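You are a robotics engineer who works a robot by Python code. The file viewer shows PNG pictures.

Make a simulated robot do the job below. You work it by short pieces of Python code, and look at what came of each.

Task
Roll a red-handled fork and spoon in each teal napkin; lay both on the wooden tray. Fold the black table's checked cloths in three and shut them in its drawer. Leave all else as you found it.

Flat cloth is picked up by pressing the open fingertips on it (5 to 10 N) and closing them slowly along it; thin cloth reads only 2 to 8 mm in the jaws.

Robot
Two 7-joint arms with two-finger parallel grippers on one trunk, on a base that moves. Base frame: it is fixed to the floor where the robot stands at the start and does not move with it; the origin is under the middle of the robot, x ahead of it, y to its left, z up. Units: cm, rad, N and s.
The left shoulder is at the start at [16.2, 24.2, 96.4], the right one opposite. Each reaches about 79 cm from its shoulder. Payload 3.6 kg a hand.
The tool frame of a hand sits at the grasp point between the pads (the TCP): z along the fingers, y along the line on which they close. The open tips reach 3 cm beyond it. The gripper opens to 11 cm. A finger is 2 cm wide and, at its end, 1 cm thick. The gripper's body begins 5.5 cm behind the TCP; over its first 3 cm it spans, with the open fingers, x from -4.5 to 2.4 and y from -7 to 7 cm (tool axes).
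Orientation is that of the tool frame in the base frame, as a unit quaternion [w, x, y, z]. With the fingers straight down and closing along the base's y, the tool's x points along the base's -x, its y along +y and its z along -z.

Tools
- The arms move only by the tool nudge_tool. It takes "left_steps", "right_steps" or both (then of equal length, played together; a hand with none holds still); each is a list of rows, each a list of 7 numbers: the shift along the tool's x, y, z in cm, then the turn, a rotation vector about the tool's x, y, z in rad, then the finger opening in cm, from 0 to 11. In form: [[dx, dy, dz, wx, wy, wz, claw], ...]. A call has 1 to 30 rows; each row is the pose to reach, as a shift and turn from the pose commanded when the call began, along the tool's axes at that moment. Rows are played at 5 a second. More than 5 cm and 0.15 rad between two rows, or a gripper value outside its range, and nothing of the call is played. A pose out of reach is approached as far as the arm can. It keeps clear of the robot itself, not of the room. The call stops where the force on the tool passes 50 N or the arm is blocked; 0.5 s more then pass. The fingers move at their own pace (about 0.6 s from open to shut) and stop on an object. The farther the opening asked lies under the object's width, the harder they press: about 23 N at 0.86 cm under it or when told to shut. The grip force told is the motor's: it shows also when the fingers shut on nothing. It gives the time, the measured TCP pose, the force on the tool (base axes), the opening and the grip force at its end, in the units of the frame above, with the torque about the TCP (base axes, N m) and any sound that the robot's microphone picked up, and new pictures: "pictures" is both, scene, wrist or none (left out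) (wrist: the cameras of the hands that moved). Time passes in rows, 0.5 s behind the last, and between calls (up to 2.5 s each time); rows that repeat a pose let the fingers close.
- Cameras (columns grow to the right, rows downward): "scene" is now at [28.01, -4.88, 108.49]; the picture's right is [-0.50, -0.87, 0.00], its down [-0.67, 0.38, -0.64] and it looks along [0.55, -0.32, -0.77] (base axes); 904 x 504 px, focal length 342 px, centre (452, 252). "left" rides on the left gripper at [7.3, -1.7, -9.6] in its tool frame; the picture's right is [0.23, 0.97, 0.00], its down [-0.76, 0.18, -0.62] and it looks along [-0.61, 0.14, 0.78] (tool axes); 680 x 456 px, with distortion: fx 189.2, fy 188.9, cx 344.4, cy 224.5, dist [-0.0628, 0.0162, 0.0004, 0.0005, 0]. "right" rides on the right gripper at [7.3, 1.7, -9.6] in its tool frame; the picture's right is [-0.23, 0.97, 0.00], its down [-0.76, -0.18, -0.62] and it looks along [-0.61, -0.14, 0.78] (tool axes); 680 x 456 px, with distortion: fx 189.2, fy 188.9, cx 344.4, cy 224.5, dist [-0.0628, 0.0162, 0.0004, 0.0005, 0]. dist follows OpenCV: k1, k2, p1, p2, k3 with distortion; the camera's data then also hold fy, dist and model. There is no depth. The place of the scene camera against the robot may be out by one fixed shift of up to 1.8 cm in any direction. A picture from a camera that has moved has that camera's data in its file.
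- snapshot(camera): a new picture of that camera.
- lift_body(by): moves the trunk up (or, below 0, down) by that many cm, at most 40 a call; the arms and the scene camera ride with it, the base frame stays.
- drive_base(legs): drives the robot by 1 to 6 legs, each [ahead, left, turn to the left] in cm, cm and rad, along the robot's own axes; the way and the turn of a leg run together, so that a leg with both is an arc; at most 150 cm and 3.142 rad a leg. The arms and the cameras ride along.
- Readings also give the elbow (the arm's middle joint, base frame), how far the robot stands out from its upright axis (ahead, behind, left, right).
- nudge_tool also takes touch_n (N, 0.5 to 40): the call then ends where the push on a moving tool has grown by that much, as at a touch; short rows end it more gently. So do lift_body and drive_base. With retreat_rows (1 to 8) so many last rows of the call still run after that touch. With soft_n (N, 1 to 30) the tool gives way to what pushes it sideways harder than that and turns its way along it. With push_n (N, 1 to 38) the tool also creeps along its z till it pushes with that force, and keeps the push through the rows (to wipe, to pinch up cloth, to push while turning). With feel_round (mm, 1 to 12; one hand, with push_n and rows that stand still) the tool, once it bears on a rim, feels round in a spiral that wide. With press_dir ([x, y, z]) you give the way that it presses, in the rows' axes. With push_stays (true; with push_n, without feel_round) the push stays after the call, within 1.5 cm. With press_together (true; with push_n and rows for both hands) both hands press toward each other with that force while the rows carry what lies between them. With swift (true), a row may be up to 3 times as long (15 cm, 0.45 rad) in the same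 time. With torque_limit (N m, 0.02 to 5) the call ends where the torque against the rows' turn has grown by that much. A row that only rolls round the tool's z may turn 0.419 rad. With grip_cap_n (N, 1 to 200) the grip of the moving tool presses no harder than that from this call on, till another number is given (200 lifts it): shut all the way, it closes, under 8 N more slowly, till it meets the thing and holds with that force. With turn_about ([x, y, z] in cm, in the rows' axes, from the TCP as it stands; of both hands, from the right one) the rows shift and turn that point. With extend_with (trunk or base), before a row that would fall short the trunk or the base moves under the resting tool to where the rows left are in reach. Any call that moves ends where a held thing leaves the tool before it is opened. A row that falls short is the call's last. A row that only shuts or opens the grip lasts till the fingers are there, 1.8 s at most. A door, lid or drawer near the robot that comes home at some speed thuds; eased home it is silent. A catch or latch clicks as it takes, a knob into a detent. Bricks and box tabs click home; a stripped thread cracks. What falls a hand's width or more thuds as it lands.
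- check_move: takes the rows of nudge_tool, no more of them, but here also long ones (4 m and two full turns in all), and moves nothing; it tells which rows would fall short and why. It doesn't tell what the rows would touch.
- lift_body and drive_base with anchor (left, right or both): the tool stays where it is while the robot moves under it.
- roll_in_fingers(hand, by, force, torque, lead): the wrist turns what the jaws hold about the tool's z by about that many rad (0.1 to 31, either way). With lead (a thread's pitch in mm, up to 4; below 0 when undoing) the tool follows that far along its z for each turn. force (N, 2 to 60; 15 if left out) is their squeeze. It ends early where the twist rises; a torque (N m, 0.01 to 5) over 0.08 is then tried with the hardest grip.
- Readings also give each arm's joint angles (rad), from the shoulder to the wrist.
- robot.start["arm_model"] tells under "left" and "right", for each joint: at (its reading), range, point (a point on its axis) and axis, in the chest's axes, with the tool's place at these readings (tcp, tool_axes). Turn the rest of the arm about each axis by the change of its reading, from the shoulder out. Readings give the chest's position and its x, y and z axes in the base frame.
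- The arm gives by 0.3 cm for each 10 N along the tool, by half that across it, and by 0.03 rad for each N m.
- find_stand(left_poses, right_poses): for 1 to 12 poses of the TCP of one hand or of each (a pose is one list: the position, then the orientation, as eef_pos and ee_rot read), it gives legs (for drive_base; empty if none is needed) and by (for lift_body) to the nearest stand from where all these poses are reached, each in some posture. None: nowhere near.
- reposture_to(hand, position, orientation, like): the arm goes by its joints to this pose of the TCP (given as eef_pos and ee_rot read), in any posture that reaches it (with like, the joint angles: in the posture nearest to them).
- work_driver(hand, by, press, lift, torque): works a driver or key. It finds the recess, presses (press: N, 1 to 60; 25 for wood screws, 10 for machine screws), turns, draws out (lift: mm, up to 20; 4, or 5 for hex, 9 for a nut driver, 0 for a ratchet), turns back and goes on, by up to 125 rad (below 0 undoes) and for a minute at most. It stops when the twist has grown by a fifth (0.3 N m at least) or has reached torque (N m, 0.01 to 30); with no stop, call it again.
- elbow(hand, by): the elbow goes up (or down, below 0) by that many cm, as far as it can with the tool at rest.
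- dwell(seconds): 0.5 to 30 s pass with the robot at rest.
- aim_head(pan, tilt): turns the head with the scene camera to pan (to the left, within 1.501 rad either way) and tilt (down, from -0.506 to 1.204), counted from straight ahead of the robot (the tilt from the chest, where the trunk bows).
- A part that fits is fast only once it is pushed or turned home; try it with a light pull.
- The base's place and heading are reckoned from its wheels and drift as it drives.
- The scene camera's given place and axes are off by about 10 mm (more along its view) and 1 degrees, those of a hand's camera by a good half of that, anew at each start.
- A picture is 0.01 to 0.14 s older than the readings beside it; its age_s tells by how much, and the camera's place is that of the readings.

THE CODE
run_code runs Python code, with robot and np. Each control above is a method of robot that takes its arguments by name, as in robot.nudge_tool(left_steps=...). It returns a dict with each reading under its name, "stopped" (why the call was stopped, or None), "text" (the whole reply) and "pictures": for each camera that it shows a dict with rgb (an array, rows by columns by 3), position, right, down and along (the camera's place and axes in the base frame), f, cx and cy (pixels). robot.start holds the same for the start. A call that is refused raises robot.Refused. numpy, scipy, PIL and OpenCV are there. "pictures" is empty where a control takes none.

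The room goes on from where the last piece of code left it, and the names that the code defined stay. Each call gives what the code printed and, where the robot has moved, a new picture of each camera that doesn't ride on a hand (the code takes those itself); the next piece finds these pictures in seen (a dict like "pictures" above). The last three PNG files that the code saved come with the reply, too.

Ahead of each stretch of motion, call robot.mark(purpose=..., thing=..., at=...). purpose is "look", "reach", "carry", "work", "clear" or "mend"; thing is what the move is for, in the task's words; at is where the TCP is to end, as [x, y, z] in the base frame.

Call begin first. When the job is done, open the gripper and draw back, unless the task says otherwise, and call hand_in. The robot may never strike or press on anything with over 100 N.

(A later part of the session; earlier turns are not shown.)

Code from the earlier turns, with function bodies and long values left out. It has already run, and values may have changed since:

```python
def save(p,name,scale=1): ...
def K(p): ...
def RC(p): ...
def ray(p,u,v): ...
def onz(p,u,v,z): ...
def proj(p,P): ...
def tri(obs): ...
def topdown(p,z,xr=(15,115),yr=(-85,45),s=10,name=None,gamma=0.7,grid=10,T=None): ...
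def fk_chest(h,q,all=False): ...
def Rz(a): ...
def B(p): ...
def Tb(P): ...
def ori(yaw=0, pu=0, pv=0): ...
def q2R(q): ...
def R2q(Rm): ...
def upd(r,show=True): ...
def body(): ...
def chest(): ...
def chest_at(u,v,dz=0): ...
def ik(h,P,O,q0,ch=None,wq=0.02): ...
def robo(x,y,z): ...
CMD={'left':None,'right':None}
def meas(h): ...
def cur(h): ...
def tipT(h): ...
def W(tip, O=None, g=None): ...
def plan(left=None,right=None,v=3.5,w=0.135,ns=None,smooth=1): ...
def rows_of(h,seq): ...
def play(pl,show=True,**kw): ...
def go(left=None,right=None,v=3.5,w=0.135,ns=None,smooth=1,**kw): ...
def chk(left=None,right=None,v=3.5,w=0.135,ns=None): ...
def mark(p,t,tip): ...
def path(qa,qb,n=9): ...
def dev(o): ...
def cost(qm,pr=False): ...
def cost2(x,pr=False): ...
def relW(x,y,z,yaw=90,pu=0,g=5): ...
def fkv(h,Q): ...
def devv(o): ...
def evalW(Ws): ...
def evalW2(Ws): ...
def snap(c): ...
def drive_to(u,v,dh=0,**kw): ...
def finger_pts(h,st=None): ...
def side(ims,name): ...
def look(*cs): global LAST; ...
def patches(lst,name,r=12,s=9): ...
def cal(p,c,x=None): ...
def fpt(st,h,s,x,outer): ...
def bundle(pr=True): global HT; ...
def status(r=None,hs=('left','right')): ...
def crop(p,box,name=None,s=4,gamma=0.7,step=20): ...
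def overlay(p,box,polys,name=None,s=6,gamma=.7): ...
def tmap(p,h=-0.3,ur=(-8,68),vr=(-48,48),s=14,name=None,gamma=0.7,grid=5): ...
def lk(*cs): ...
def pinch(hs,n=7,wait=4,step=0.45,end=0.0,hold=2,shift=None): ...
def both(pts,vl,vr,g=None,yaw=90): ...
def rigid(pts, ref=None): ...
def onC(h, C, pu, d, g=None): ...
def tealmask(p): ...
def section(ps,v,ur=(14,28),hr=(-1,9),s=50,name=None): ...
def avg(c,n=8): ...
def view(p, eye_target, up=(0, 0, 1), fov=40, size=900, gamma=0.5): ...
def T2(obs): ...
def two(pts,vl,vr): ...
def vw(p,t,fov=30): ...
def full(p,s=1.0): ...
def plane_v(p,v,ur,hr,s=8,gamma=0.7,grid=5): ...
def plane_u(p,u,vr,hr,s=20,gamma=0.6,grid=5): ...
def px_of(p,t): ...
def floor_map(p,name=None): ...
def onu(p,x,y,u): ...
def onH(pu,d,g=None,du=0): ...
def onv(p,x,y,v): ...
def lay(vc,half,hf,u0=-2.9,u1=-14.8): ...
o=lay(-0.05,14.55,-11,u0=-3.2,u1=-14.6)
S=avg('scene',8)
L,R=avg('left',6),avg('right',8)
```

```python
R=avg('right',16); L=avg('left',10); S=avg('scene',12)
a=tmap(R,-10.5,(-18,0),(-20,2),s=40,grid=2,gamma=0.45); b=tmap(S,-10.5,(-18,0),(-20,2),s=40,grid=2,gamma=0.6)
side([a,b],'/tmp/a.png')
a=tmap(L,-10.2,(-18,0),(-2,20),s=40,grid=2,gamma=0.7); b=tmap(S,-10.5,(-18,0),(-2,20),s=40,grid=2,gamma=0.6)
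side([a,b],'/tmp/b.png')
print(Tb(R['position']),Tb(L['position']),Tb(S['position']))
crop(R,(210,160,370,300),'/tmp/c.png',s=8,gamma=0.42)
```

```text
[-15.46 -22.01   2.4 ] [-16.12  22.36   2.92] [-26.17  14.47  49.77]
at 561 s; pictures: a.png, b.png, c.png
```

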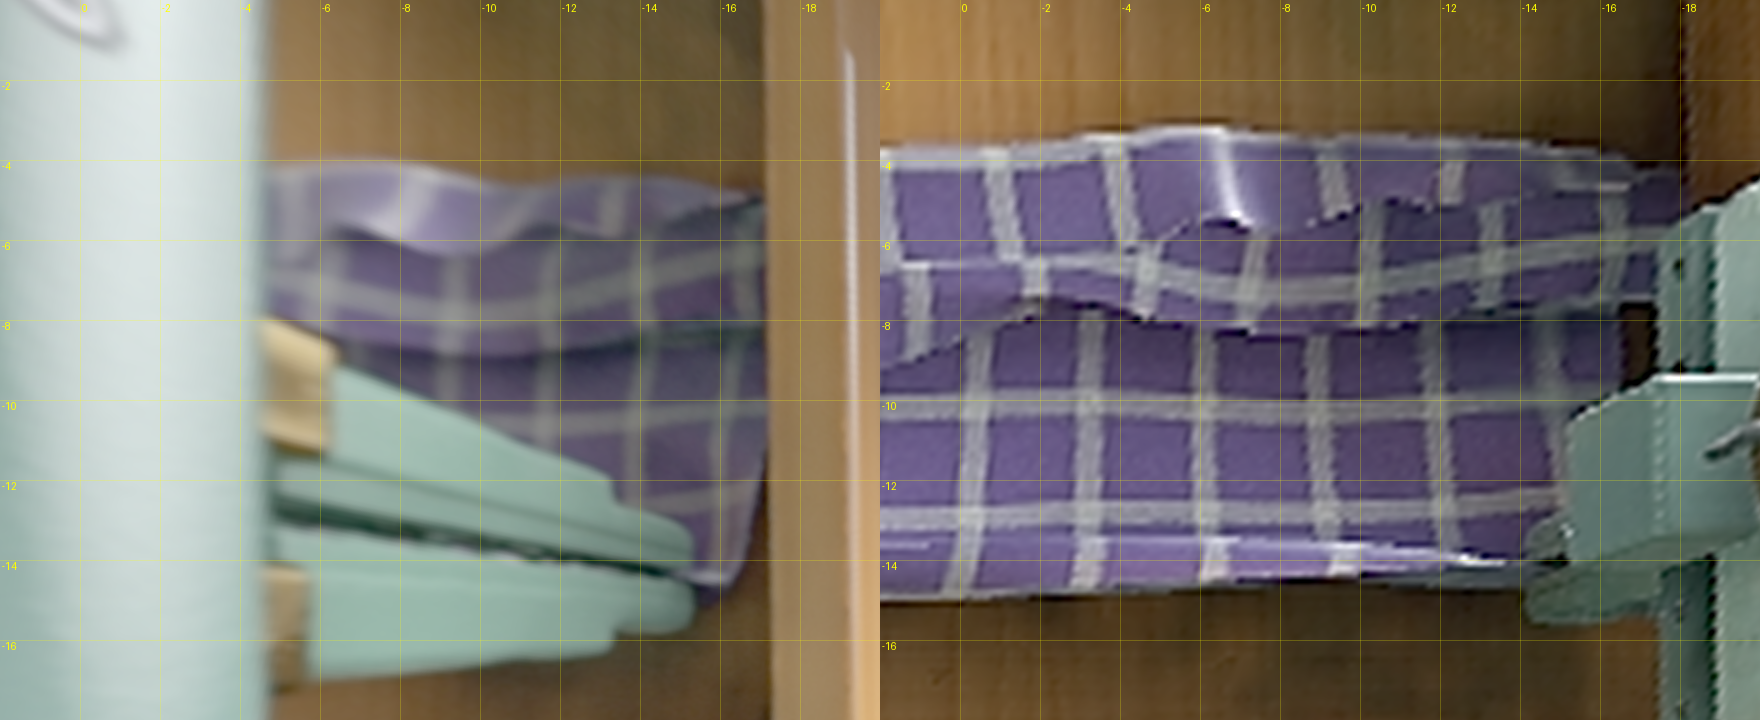

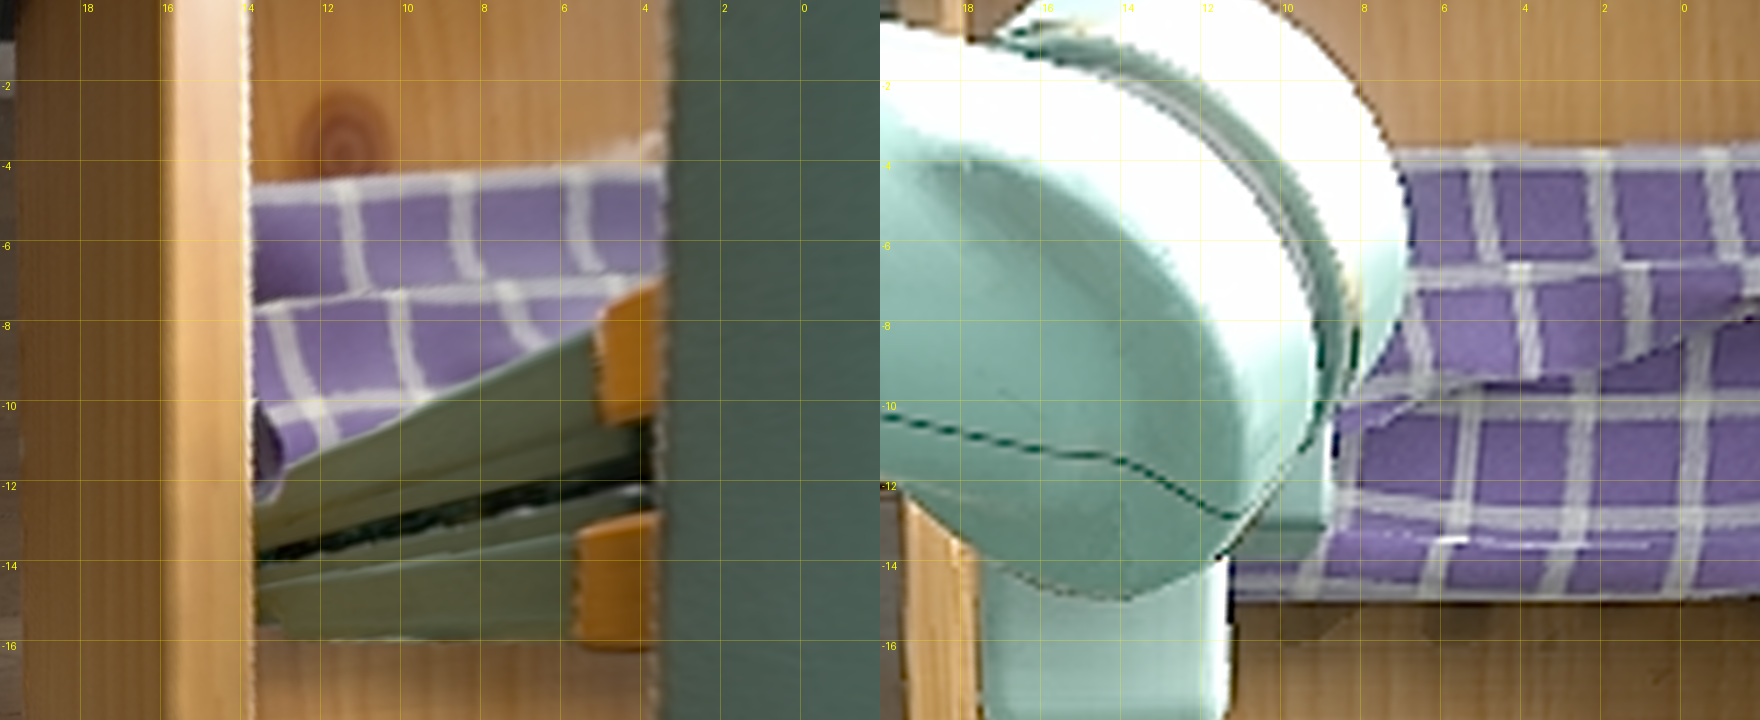

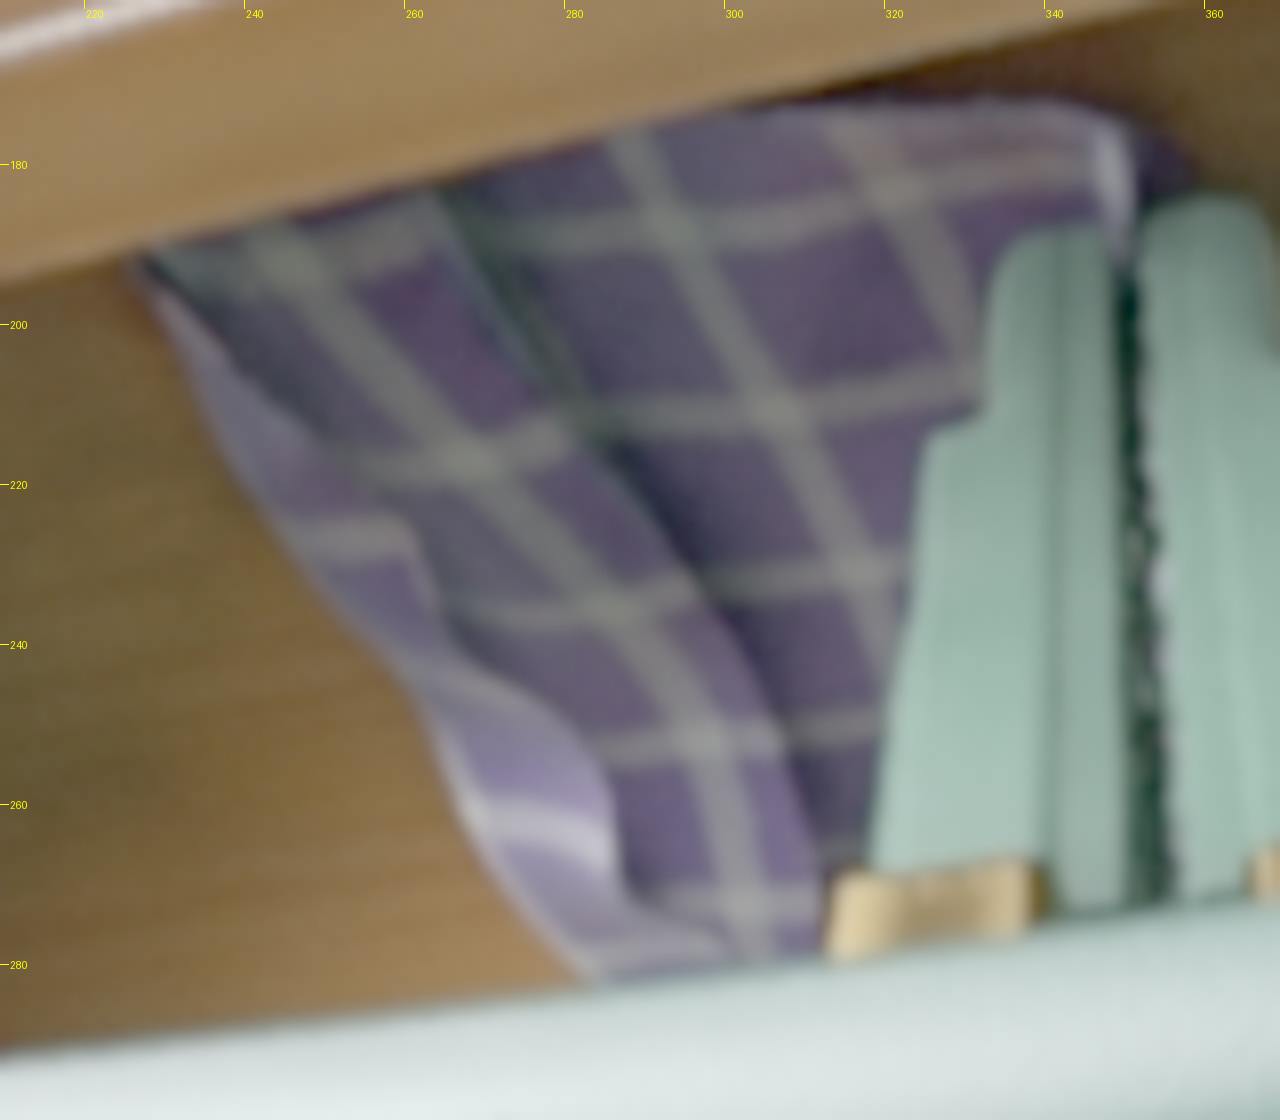

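```python
def both(pts,vl=14.5,vr=-14.6,dl=0.35,dr=-0.1):
    # pts: (u,h,pu,g)
    return dict(left=[W((u,vl,h+dl),ori(-90,pu),g) for u,h,pu,g in pts],right=[W((u,vr,h+dr),ori(90,pu),g) for u,h,pu,g in pts])
mark('mend','purple checked cloth',(-4,-14.6,4))
go(**both([(-8.5,-2.5,0,0),(-4.6,2.5,0,0),(-3.8,4.4,0,0)]),v=[2,1.6,1.0])
L,R=avg('left',4),avg('right',6)
side([crop(L,(220,70,500,290),s=3),crop(R,(190,70,470,290),s=3,gamma=0.55)],'/tmp/a.png')
S=avg('scene',4); crop(S,(400,260,740,474),'/tmp/b.png',s=4)
```

```text
t 564.1 stopped: None
  l tip [-3.77 14.61  4.31] z [ 0.    0.01 -1.  ] x [0.   1.   0.01] F [ 0.5 -0.8  0.1] w 0.2 gf 22.8 elb [-8. 43. 28.] q [ 1.5  0.2 -1.6  1.7  1.8 -1.9  0.5]
  r tip [ -3.73 -14.6    3.94] z [ 0.  0. -1.] x [-0. -1. -0.] F [ 0.15  0.65 -0.3 ] w 0.2 gf 23.1 elb [-26. -32.  21.] q [ 0.7  0.9 -0.6  2.   1.8 -2.3 -0. ]
at 565 s; pictures: scene, a.png, b.png
```

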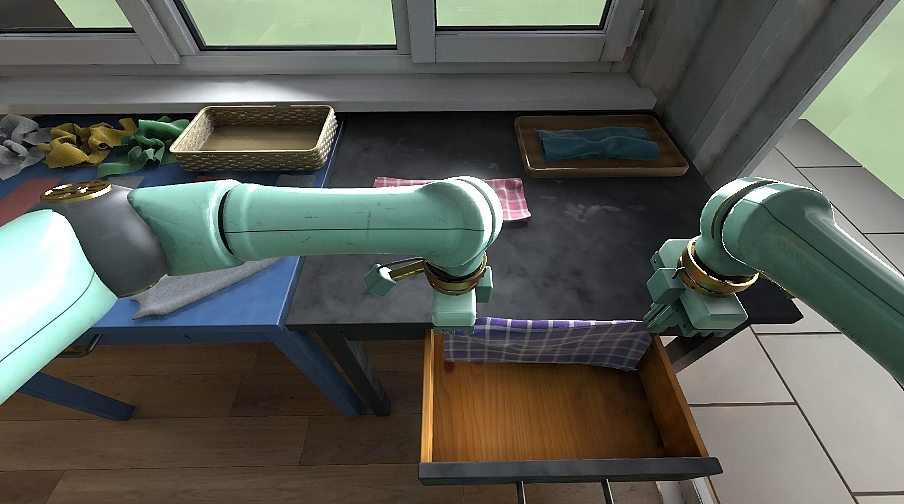

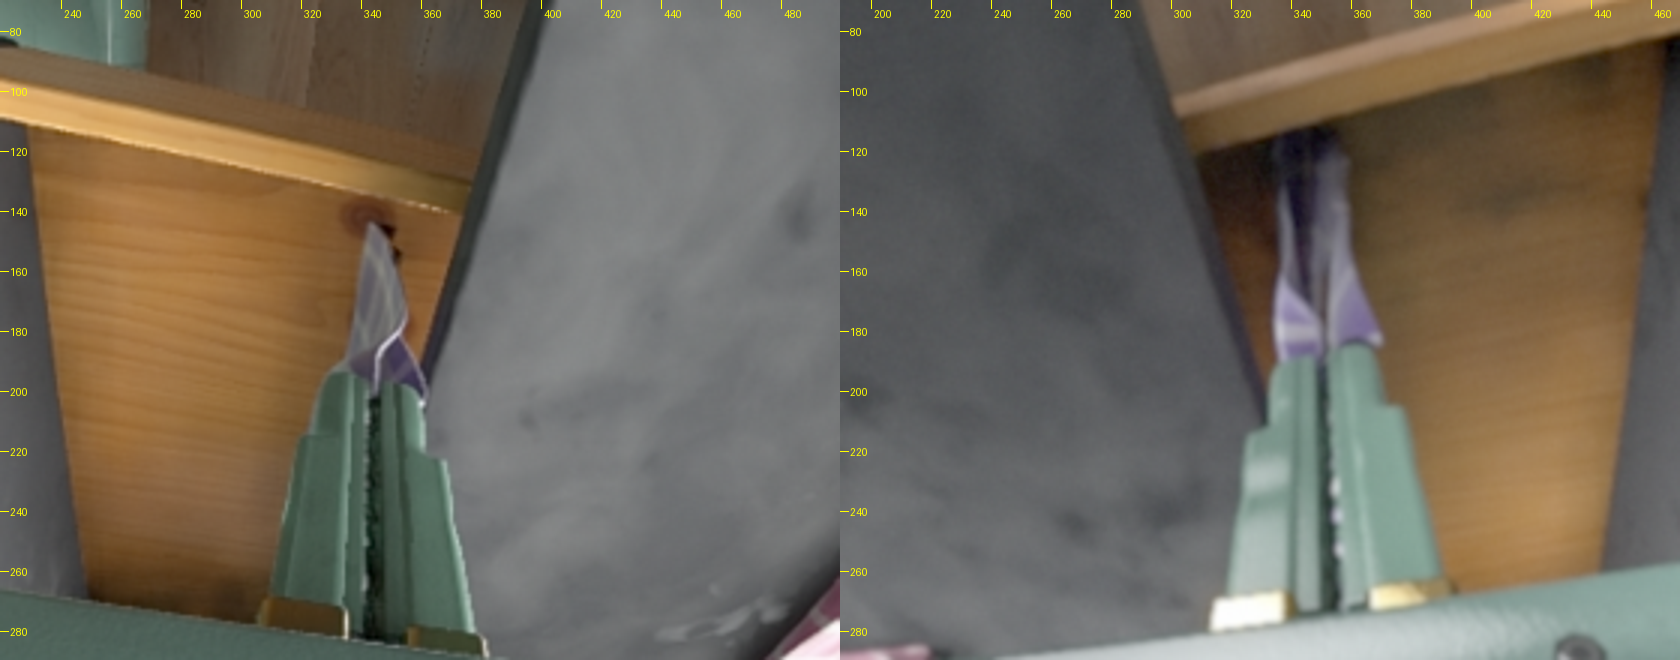

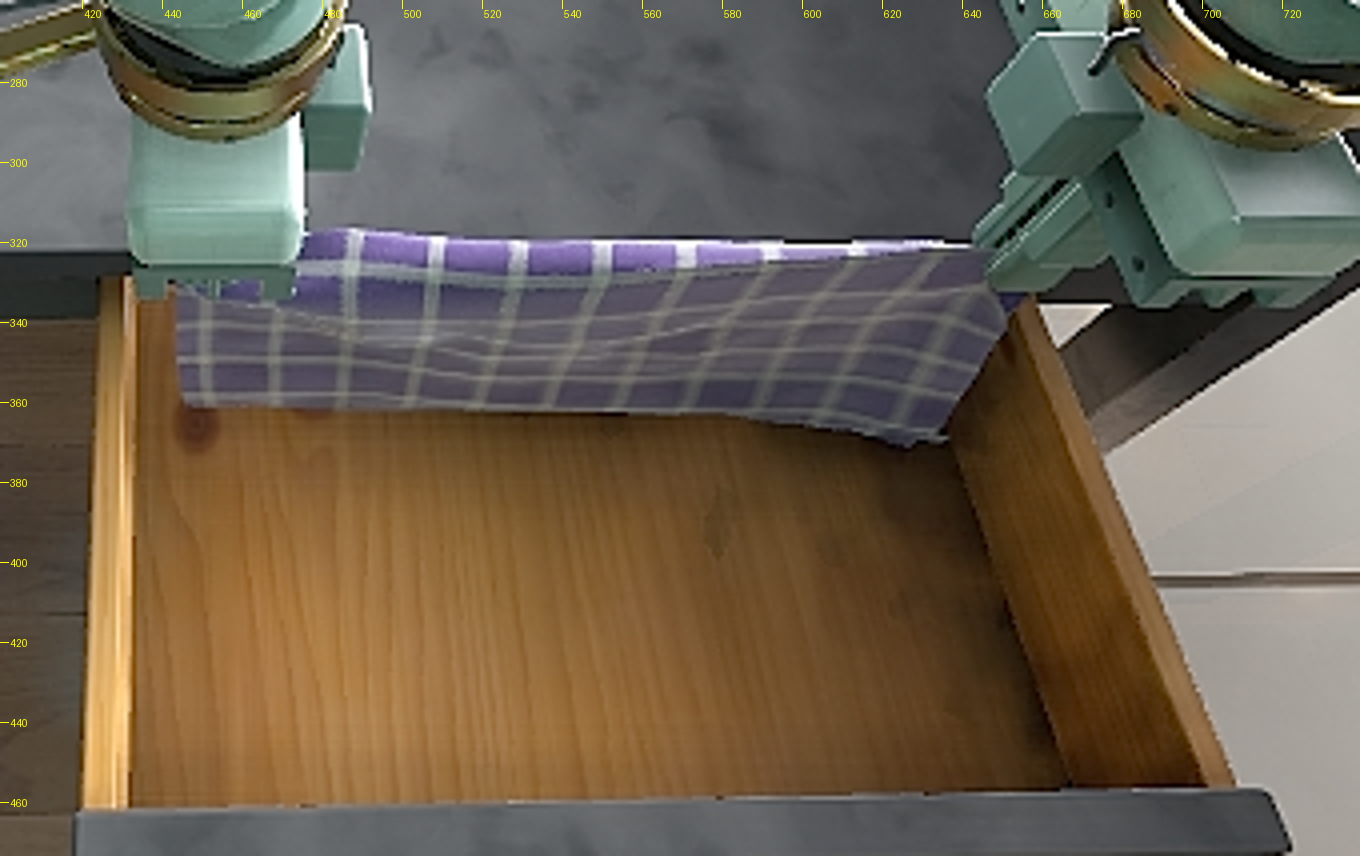

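```python
print(T2([(L,343,143),(S,445.5,361)]))
for h in(-9,-10,-11,-12.4): print(h,onz(S,445.5,361,h),onz(S,540,362,h),onz(S,626,371,h),onz(S,636,369,h))
o=both([(-3.3,3.0,0,0),(-4.4,1.0,0,0),(-8.2,-3.4,0,0),(-16.1,-10.3,-7,0)],vl=15.4,vr=-13.7)
chk(**o)
```

```text
(array([ -3.7,  15.6, -10.6]), [0.07, 0.07])
-9 [ 68.44 -18.01  -9.  ] [ 59.53 -53.59  -9.  ] [ 48.63 -84.18  -9.  ] [ 48.42 -88.32  -9.  ]
-10 [ 68.81 -18.08 -10.  ] [ 59.82 -53.93 -10.  ] [ 48.84 -84.76 -10.  ] [ 48.63 -88.93 -10.  ]
-11 [ 69.17 -18.15 -11.  ] [ 60.12 -54.27 -11.  ] [ 49.05 -85.33 -11.  ] [ 48.85 -89.54 -11.  ]
-12.4 [ 69.68 -18.25 -12.4 ] [ 60.54 -54.75 -12.4 ] [ 49.35 -86.14 -12.4 ] [ 49.14 -90.38 -12.4 ]
7 rows: every row is in reach
at 565 s; pictures: scene
```

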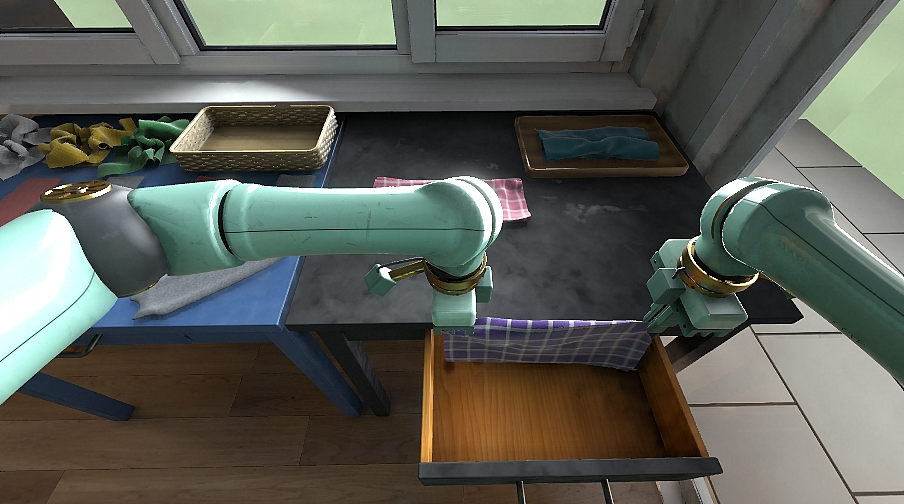

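```python
mark('carry','purple checked cloth',(-16.1,-13.7,-10.4))
o=both([(-3.1,4.5,0,0),(-5.0,2.0,0,0),(-8.8,-3.2,0,0),(-16.1,-10.2,-7,0)],vl=15.4,vr=-13.7)
go(**o,v=[0.7,0.9,1.3,1.3],ns=[3,0,0,0])
L,R=avg('left',4),avg('right',8)
side([crop(L,(220,130,500,310),s=3),crop(R,(190,130,470,310),s=3,gamma=0.5)],'/tmp/a.png')
S=avg('scene',6); tmap(S,-12,(-22,4),(-22,22),s=32,name='/tmp/b.png',grid=2)
```

```text
t 569.3 stopped: None
  l tip [-16.05  15.59 -10.26] z [-0.12  0.   -0.99] x [0. 1. 0.] F [ 0.61 -2.53  0.4 ] w 0.2 gf 23.4 elb [-14.  44.  19.] q [ 1.1  0.2 -1.7  1.7  1.5 -1.7  0.5]
  r tip [-16.   -13.77 -10.7 ] z [-0.12 -0.   -0.99] x [ 0. -1.  0.] F [ 0.19  1.79 -0.1 ] w 0.2 gf 23.3 elb [-36. -31.  17.] q [ 0.2  0.8 -0.6  2.   1.3 -1.9 -0.3]
at 569 s; pictures: scene, a.png, b.png
```

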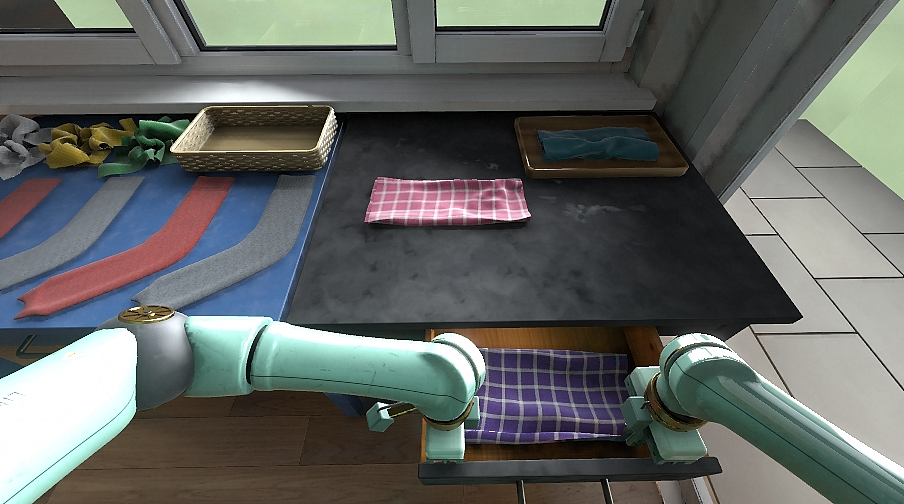

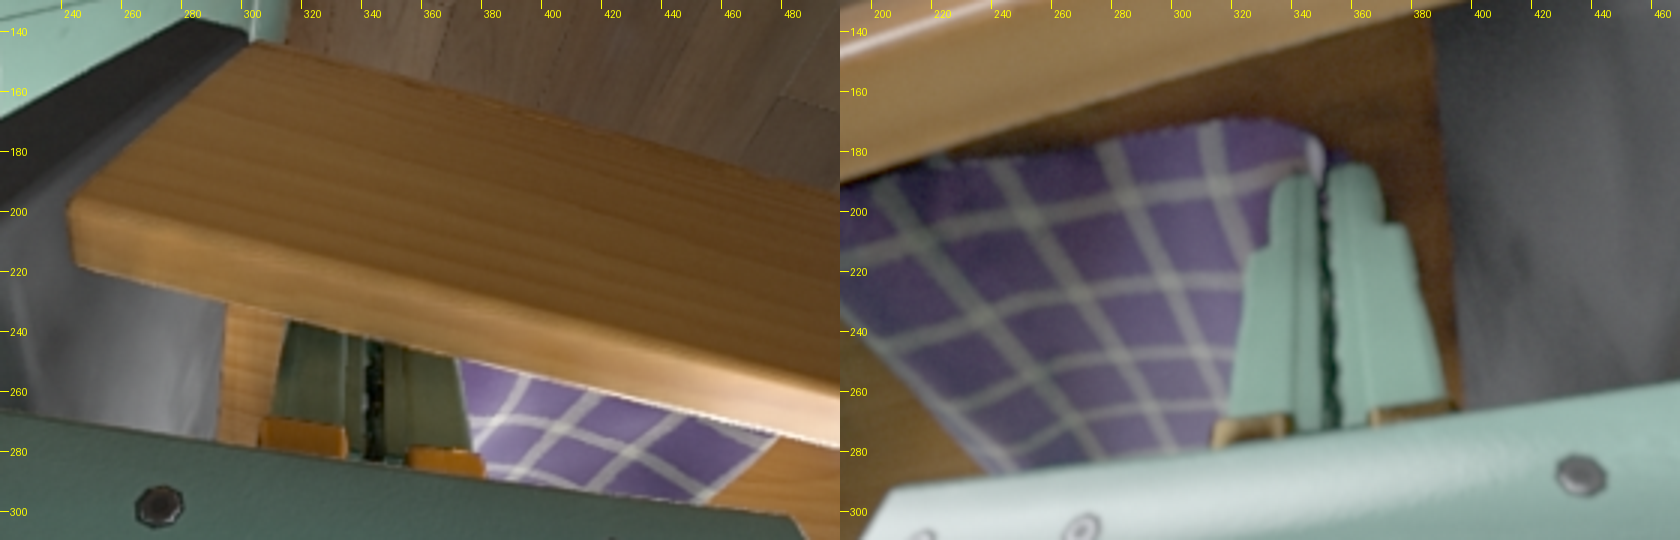

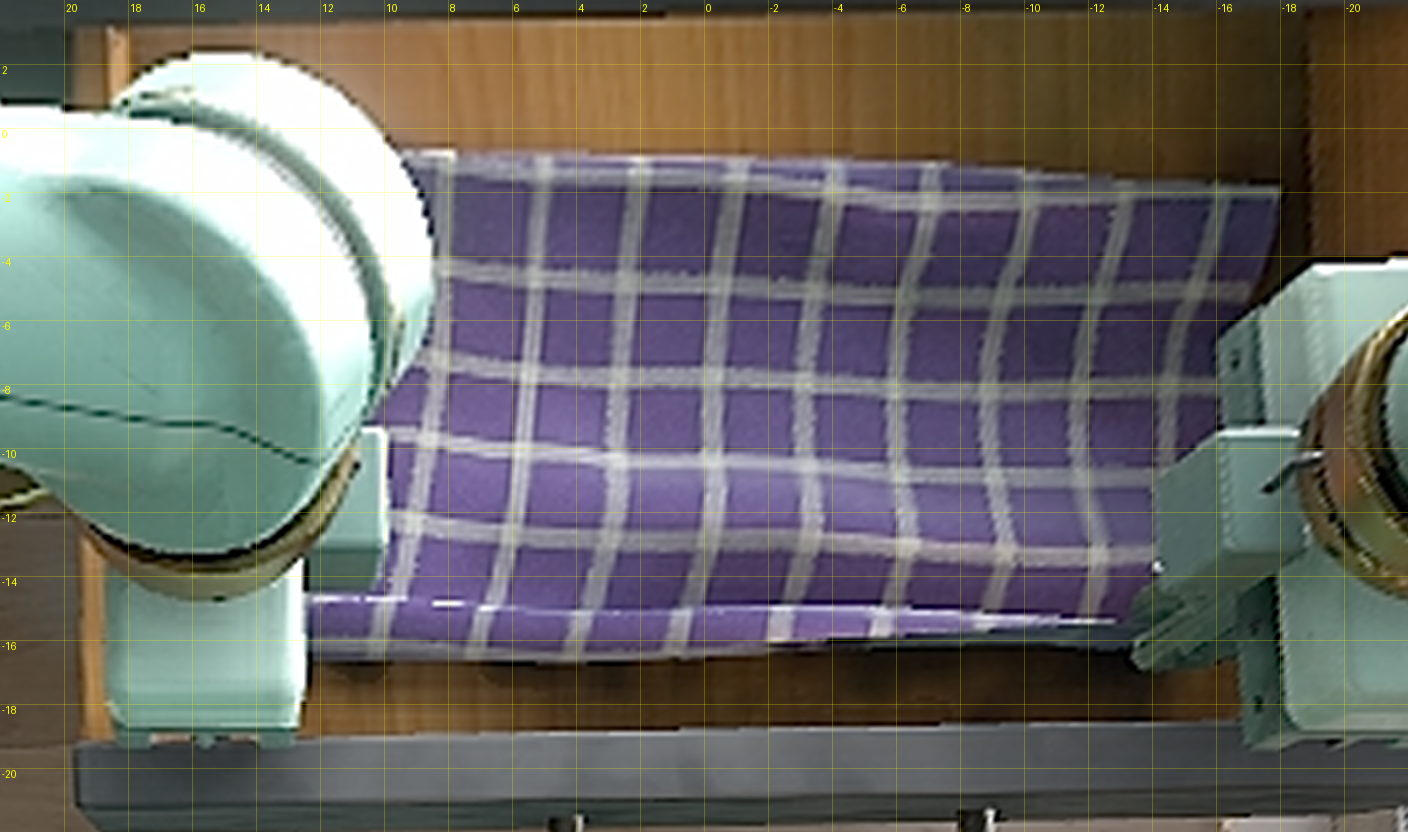

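```python
mark('mend','purple checked cloth',(-8.6,-14.6,-8))
CMD['left']=CMD['right']=None
go(left=[W((-16.0,15.4,-10.3),ori(-90,-7),2.2),W((-15.6,15.2,-6.5),ori(-90,-4),2.4),W((-9.0,14.0,-6.5),ori(-90,0),4.2)],
   right=[W((-15.95,-13.75,-10.7),ori(90,-7),2.2),W((-15.6,-13.8,-7),ori(90,-4),2.4),W((-9.5,-14.5,-7),ori(90,0),4.2)],v=[2,1.4,2.4],ns=[3,0,0])
L,R=avg('left',6),avg('right',10); S=avg('scene',6)
side([tmap(L,-11.6,(-21,2),(0,22),s=34,grid=2),tmap(R,-12.2,(-21,2),(-22,0),s=34,grid=2,gamma=0.5)],'/tmp/a.png')
tmap(S,-12,(-22,4),(-22,22),s=32,name='/tmp/b.png',grid=2)
```

```text
t 571.6 stopped: None
  l tip [-8.93 13.94 -6.53] z [-0.01  0.   -1.  ] x [0. 1. 0.] F [ 0.48 -0.3   0.1 ] w 4.17 gf 0.1 elb [-12.  42.  21.] q [ 1.2  0.2 -1.7  1.7  1.5 -1.7  0.5]
  r tip [ -9.5  -14.5   -7.02] z [-0. -0. -1.] x [ 0. -1.  0.] F [ 0.24 -0.15 -0.2 ] w 4.2 gf 0.1 elb [-33. -31.  17.] q [ 0.3  0.8 -0.5  2.   1.4 -1.9 -0.3]
at 572 s; pictures: scene, a.png, b.png
```

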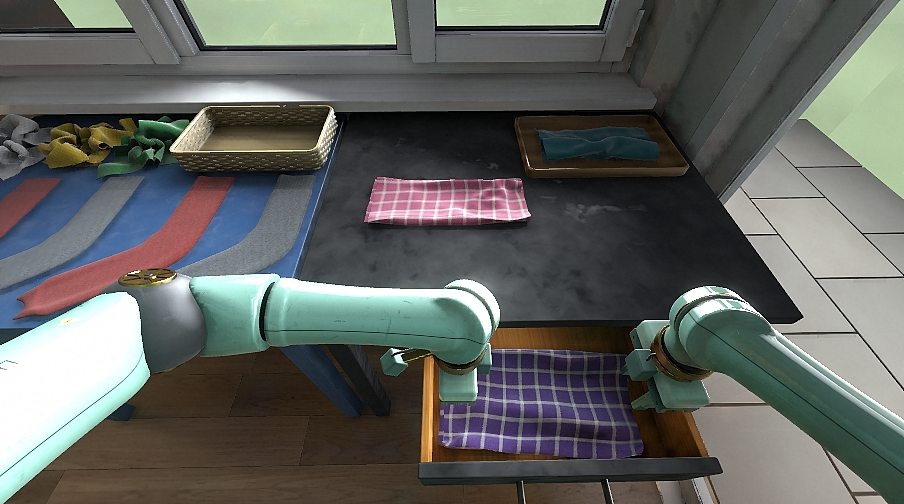

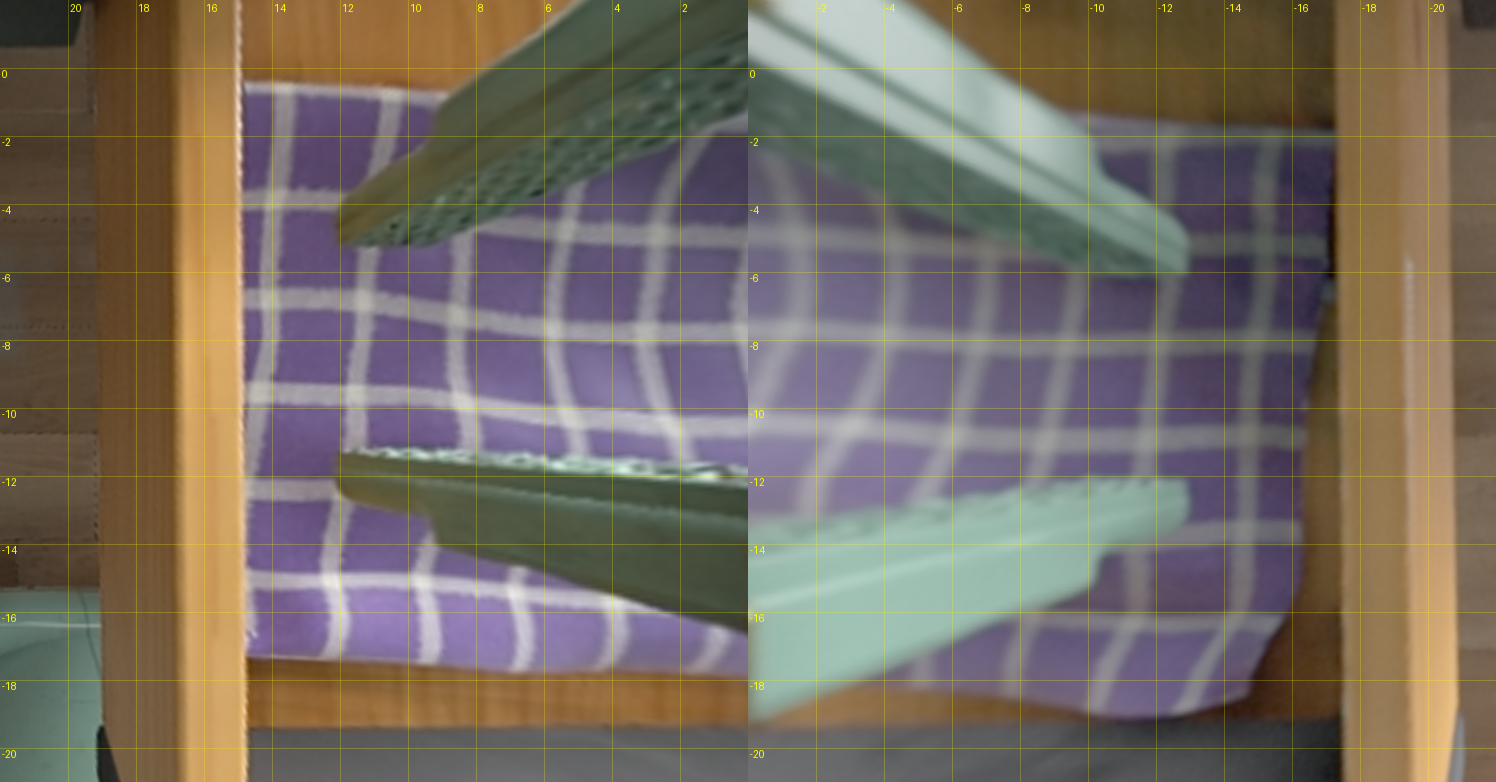

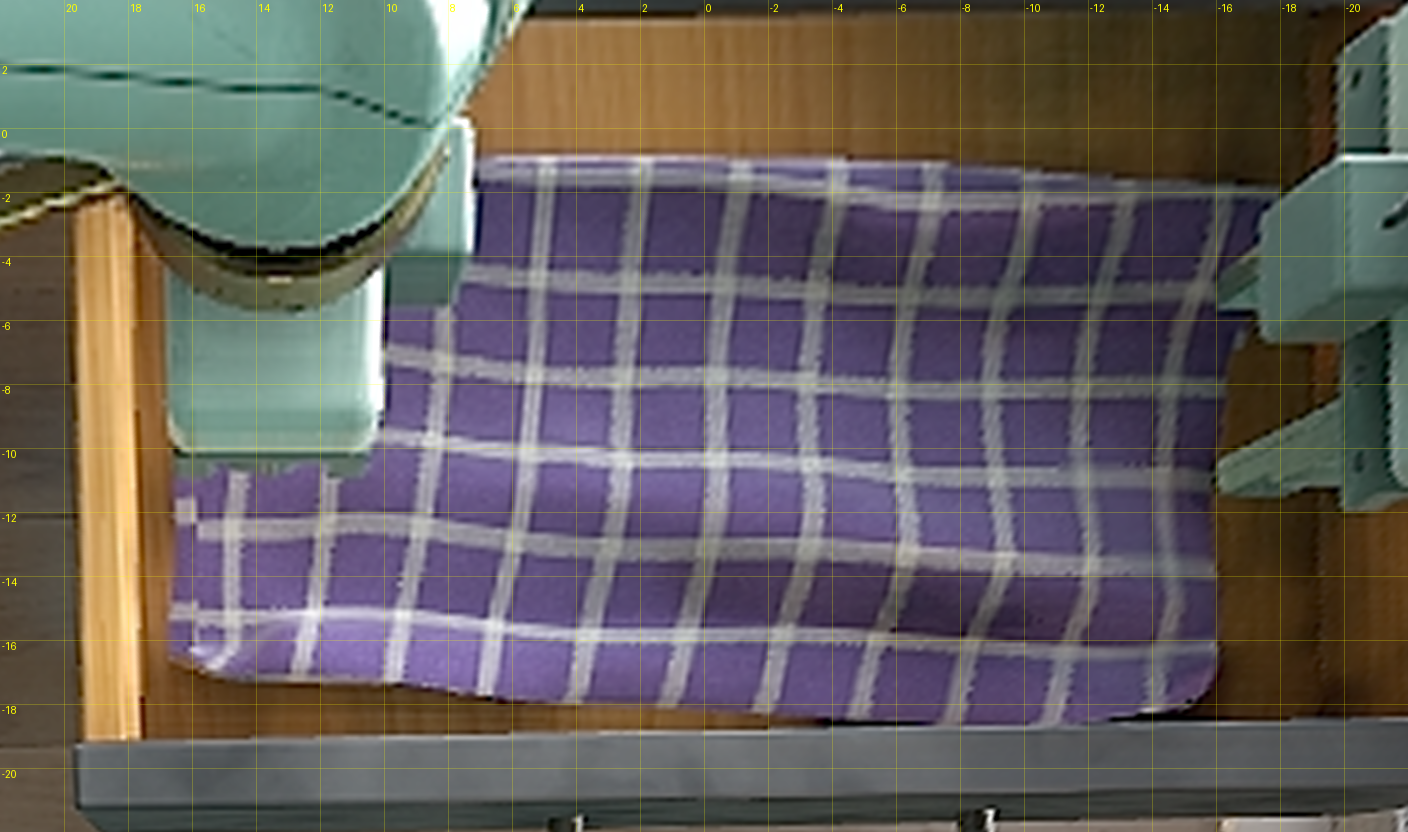

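```python
mark('mend','purple checked cloth',(-9.0,-14.8,-12))
go(left=[W((-7.9,14.0,-9.3),ori(-90),4.2),W((-7.9,14.0,-10.9),ori(-90),4.2)],right=[W((-9.0,-14.8,-9.9),ori(90),4.2),W((-9.0,-14.8,-11.5),ori(90),4.2)],v=[1.6,0.9])
r=pinch(['left','right'],wait=3,step=0.42,n=8.5)
L,R=avg('left',3),avg('right',6)
side([crop(L,(240,150,460,330),s=3),crop(R,(220,130,440,310),s=3,gamma=0.5)],'/tmp/a.png')
S=avg('scene',4); tmap(S,-12,(-22,4),(-22,22),s=32,name='/tmp/b.png',grid=2)
```

```text
t 572.8 stopped: None
  l tip [ -7.84  14.02 -10.95] z [-0.  0. -1.] x [0. 1. 0.] F [ 0.8  -0.32  0.1 ] w 4.17 gf 0.1 elb [-13.  41.  19.] q [ 1.1  0.1 -1.7  1.5  1.4 -1.6  0.4]
  r tip [ -9.06 -14.88 -11.49] z [-0. -0. -1.] x [ 0. -1.  0.] F [ 0.24 -0.15 -0.2 ] w 4.2 gf 0.1 elb [-33. -29.  15.] q [ 0.3  0.8 -0.6  1.9  1.2 -1.8 -0.4]
t 581.7 stopped: None
  l tip [ -7.83  13.95 -12.07] z [ 0.01 -0.   -1.  ] x [-0.  1. -0.] F [ 1.28 -0.62  7.8 ] w 0.2 gf 22.9 elb [-13.  41.  19.] q [ 1.1  0.1 -1.7  1.5  1.4 -1.6  0.4]
  r tip [ -8.98 -14.86 -12.58] z [ 0.   -0.01 -1.  ] x [-0.   -1.    0.01] F [-1.24  0.01  8.7 ] w 0.2 gf 23.1 elb [-33. -29.  15.] q [ 0.3  0.8 -0.6  1.8  1.2 -1.8 -0.4]
  extra {'left_mean force': [0.65, 0.56, 7.6], 'right_mean force': [0.24, -0.24, 7.59]}
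at 582 s; pictures: scene, a.png, b.png
```

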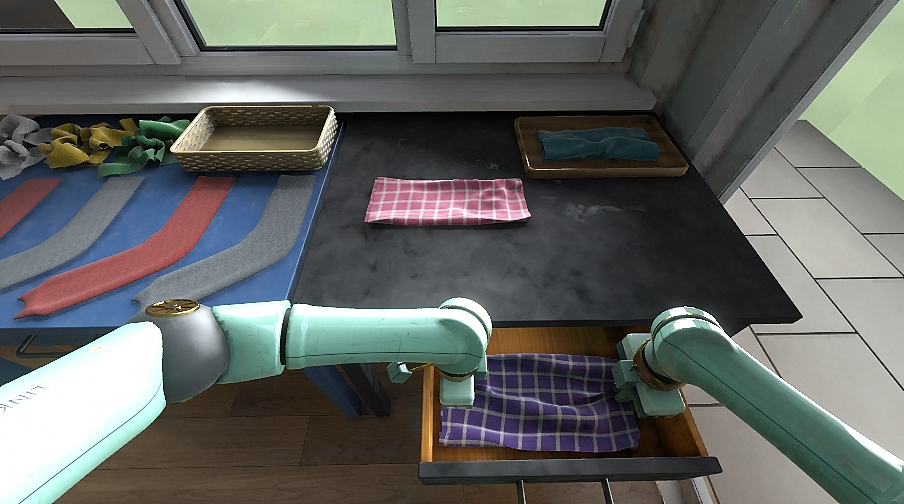

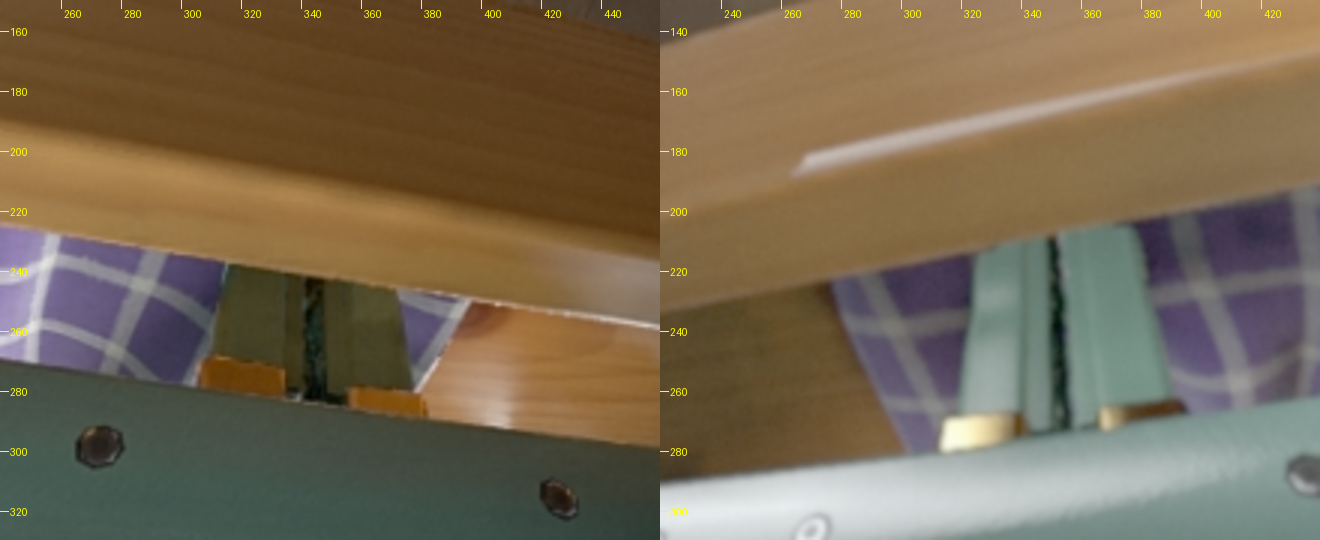

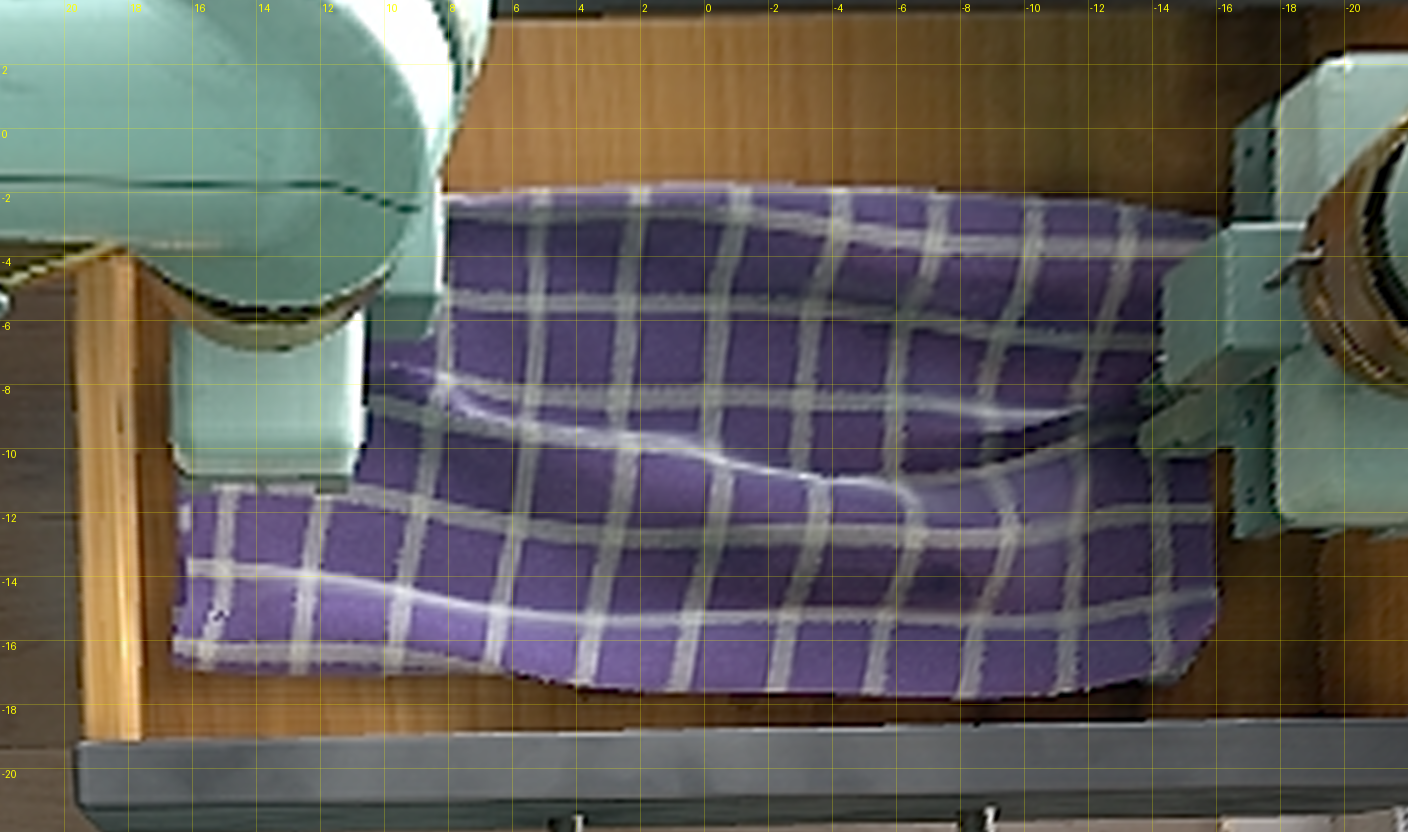

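```python
CMD['left']=CMD['right']=None
def both2(pts,vl,vr,dl=0.25,dr=-0.25,dul=0,dur=0):
    return dict(left=[W((u+dul,vl,h+dl),ori(-90,pu),g) for u,h,pu,g in pts],right=[W((u+dur,vr,h+dr),ori(90,pu),g) for u,h,pu,g in pts])
up=[(-8.5,-11.0,0,0),(-10.2,-6,0,0),(-13.5,-1.5,0,0),(-17.2,1.4,0,0)]
o=both2(up,13.95,-14.85,dul=0.4,dur=-0.4); chk(**o,v=1.5)
o=both2(up+[(-17.2,0,0,0),(-12,-5.5,10,0),(-6.3,-10.3,20,0)],13.95,-14.85); chk(**o,v=1.5)
```

```text
13 rows: every row is in reach
25 rows: every row is in reach
at 582 s; pictures: scene
```

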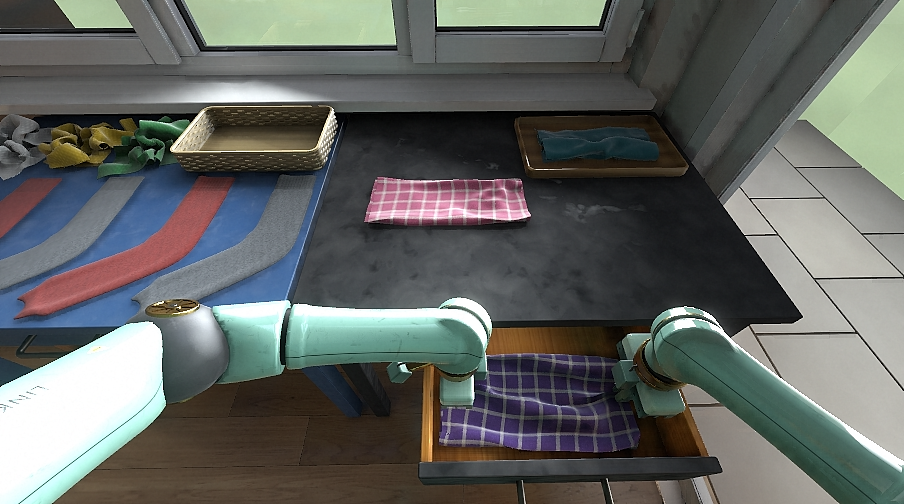

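```python
mark('mend','purple checked cloth',(-17.2,-14.85,1.2))
go(left=[W((-7.85,13.95,-11.1),ori(-90),0),W((-10,13.95,-5.7),ori(-90),0),W((-13.4,13.95,-1.2),ori(-90),0),W((-17.2,13.95,1.9),ori(-90),0)],
   right=[W((-9.0,-14.85,-11.6),ori(90),0),W((-10.8,-14.85,-6.2),ori(90),0),W((-13.9,-14.85,-1.7),ori(90),0),W((-17.5,-14.85,1.4),ori(90),0)],v=1.5,ns=[3,0,0,0])
L,R=avg('left',4),avg('right',8); S=avg('scene',4)
side([crop(L,(260,70,540,310),s=3),crop(R,(170,70,450,310),s=3,gamma=0.5)],'/tmp/a.png')
tmap(S,-12,(-22,4),(-22,22),s=32,name='/tmp/b.png',grid=2)
```

```text
t 585.3 stopped: None
  l tip [-17.08  14.03   1.56] z [-0.01  0.   -1.  ] x [0.01 1.   0.  ] F [ 0.36 -0.22  0.  ] w 0.2 gf 23.1 elb [-9. 42. 25.] q [ 1.4  0.2 -1.8  2.1  1.7 -1.9  1. ]
  r tip [-17.55 -14.91   1.08] z [-0.    0.01 -1.  ] x [-0.   -1.   -0.01] F [ 0.63 -0.05 -0.4 ] w 0.2 gf 22.9 elb [-36. -37.  25.] q [ 0.1  1.2 -0.4  2.5  1.5 -1.9 -0. ]
at 586 s; pictures: scene, a.png, b.png
```

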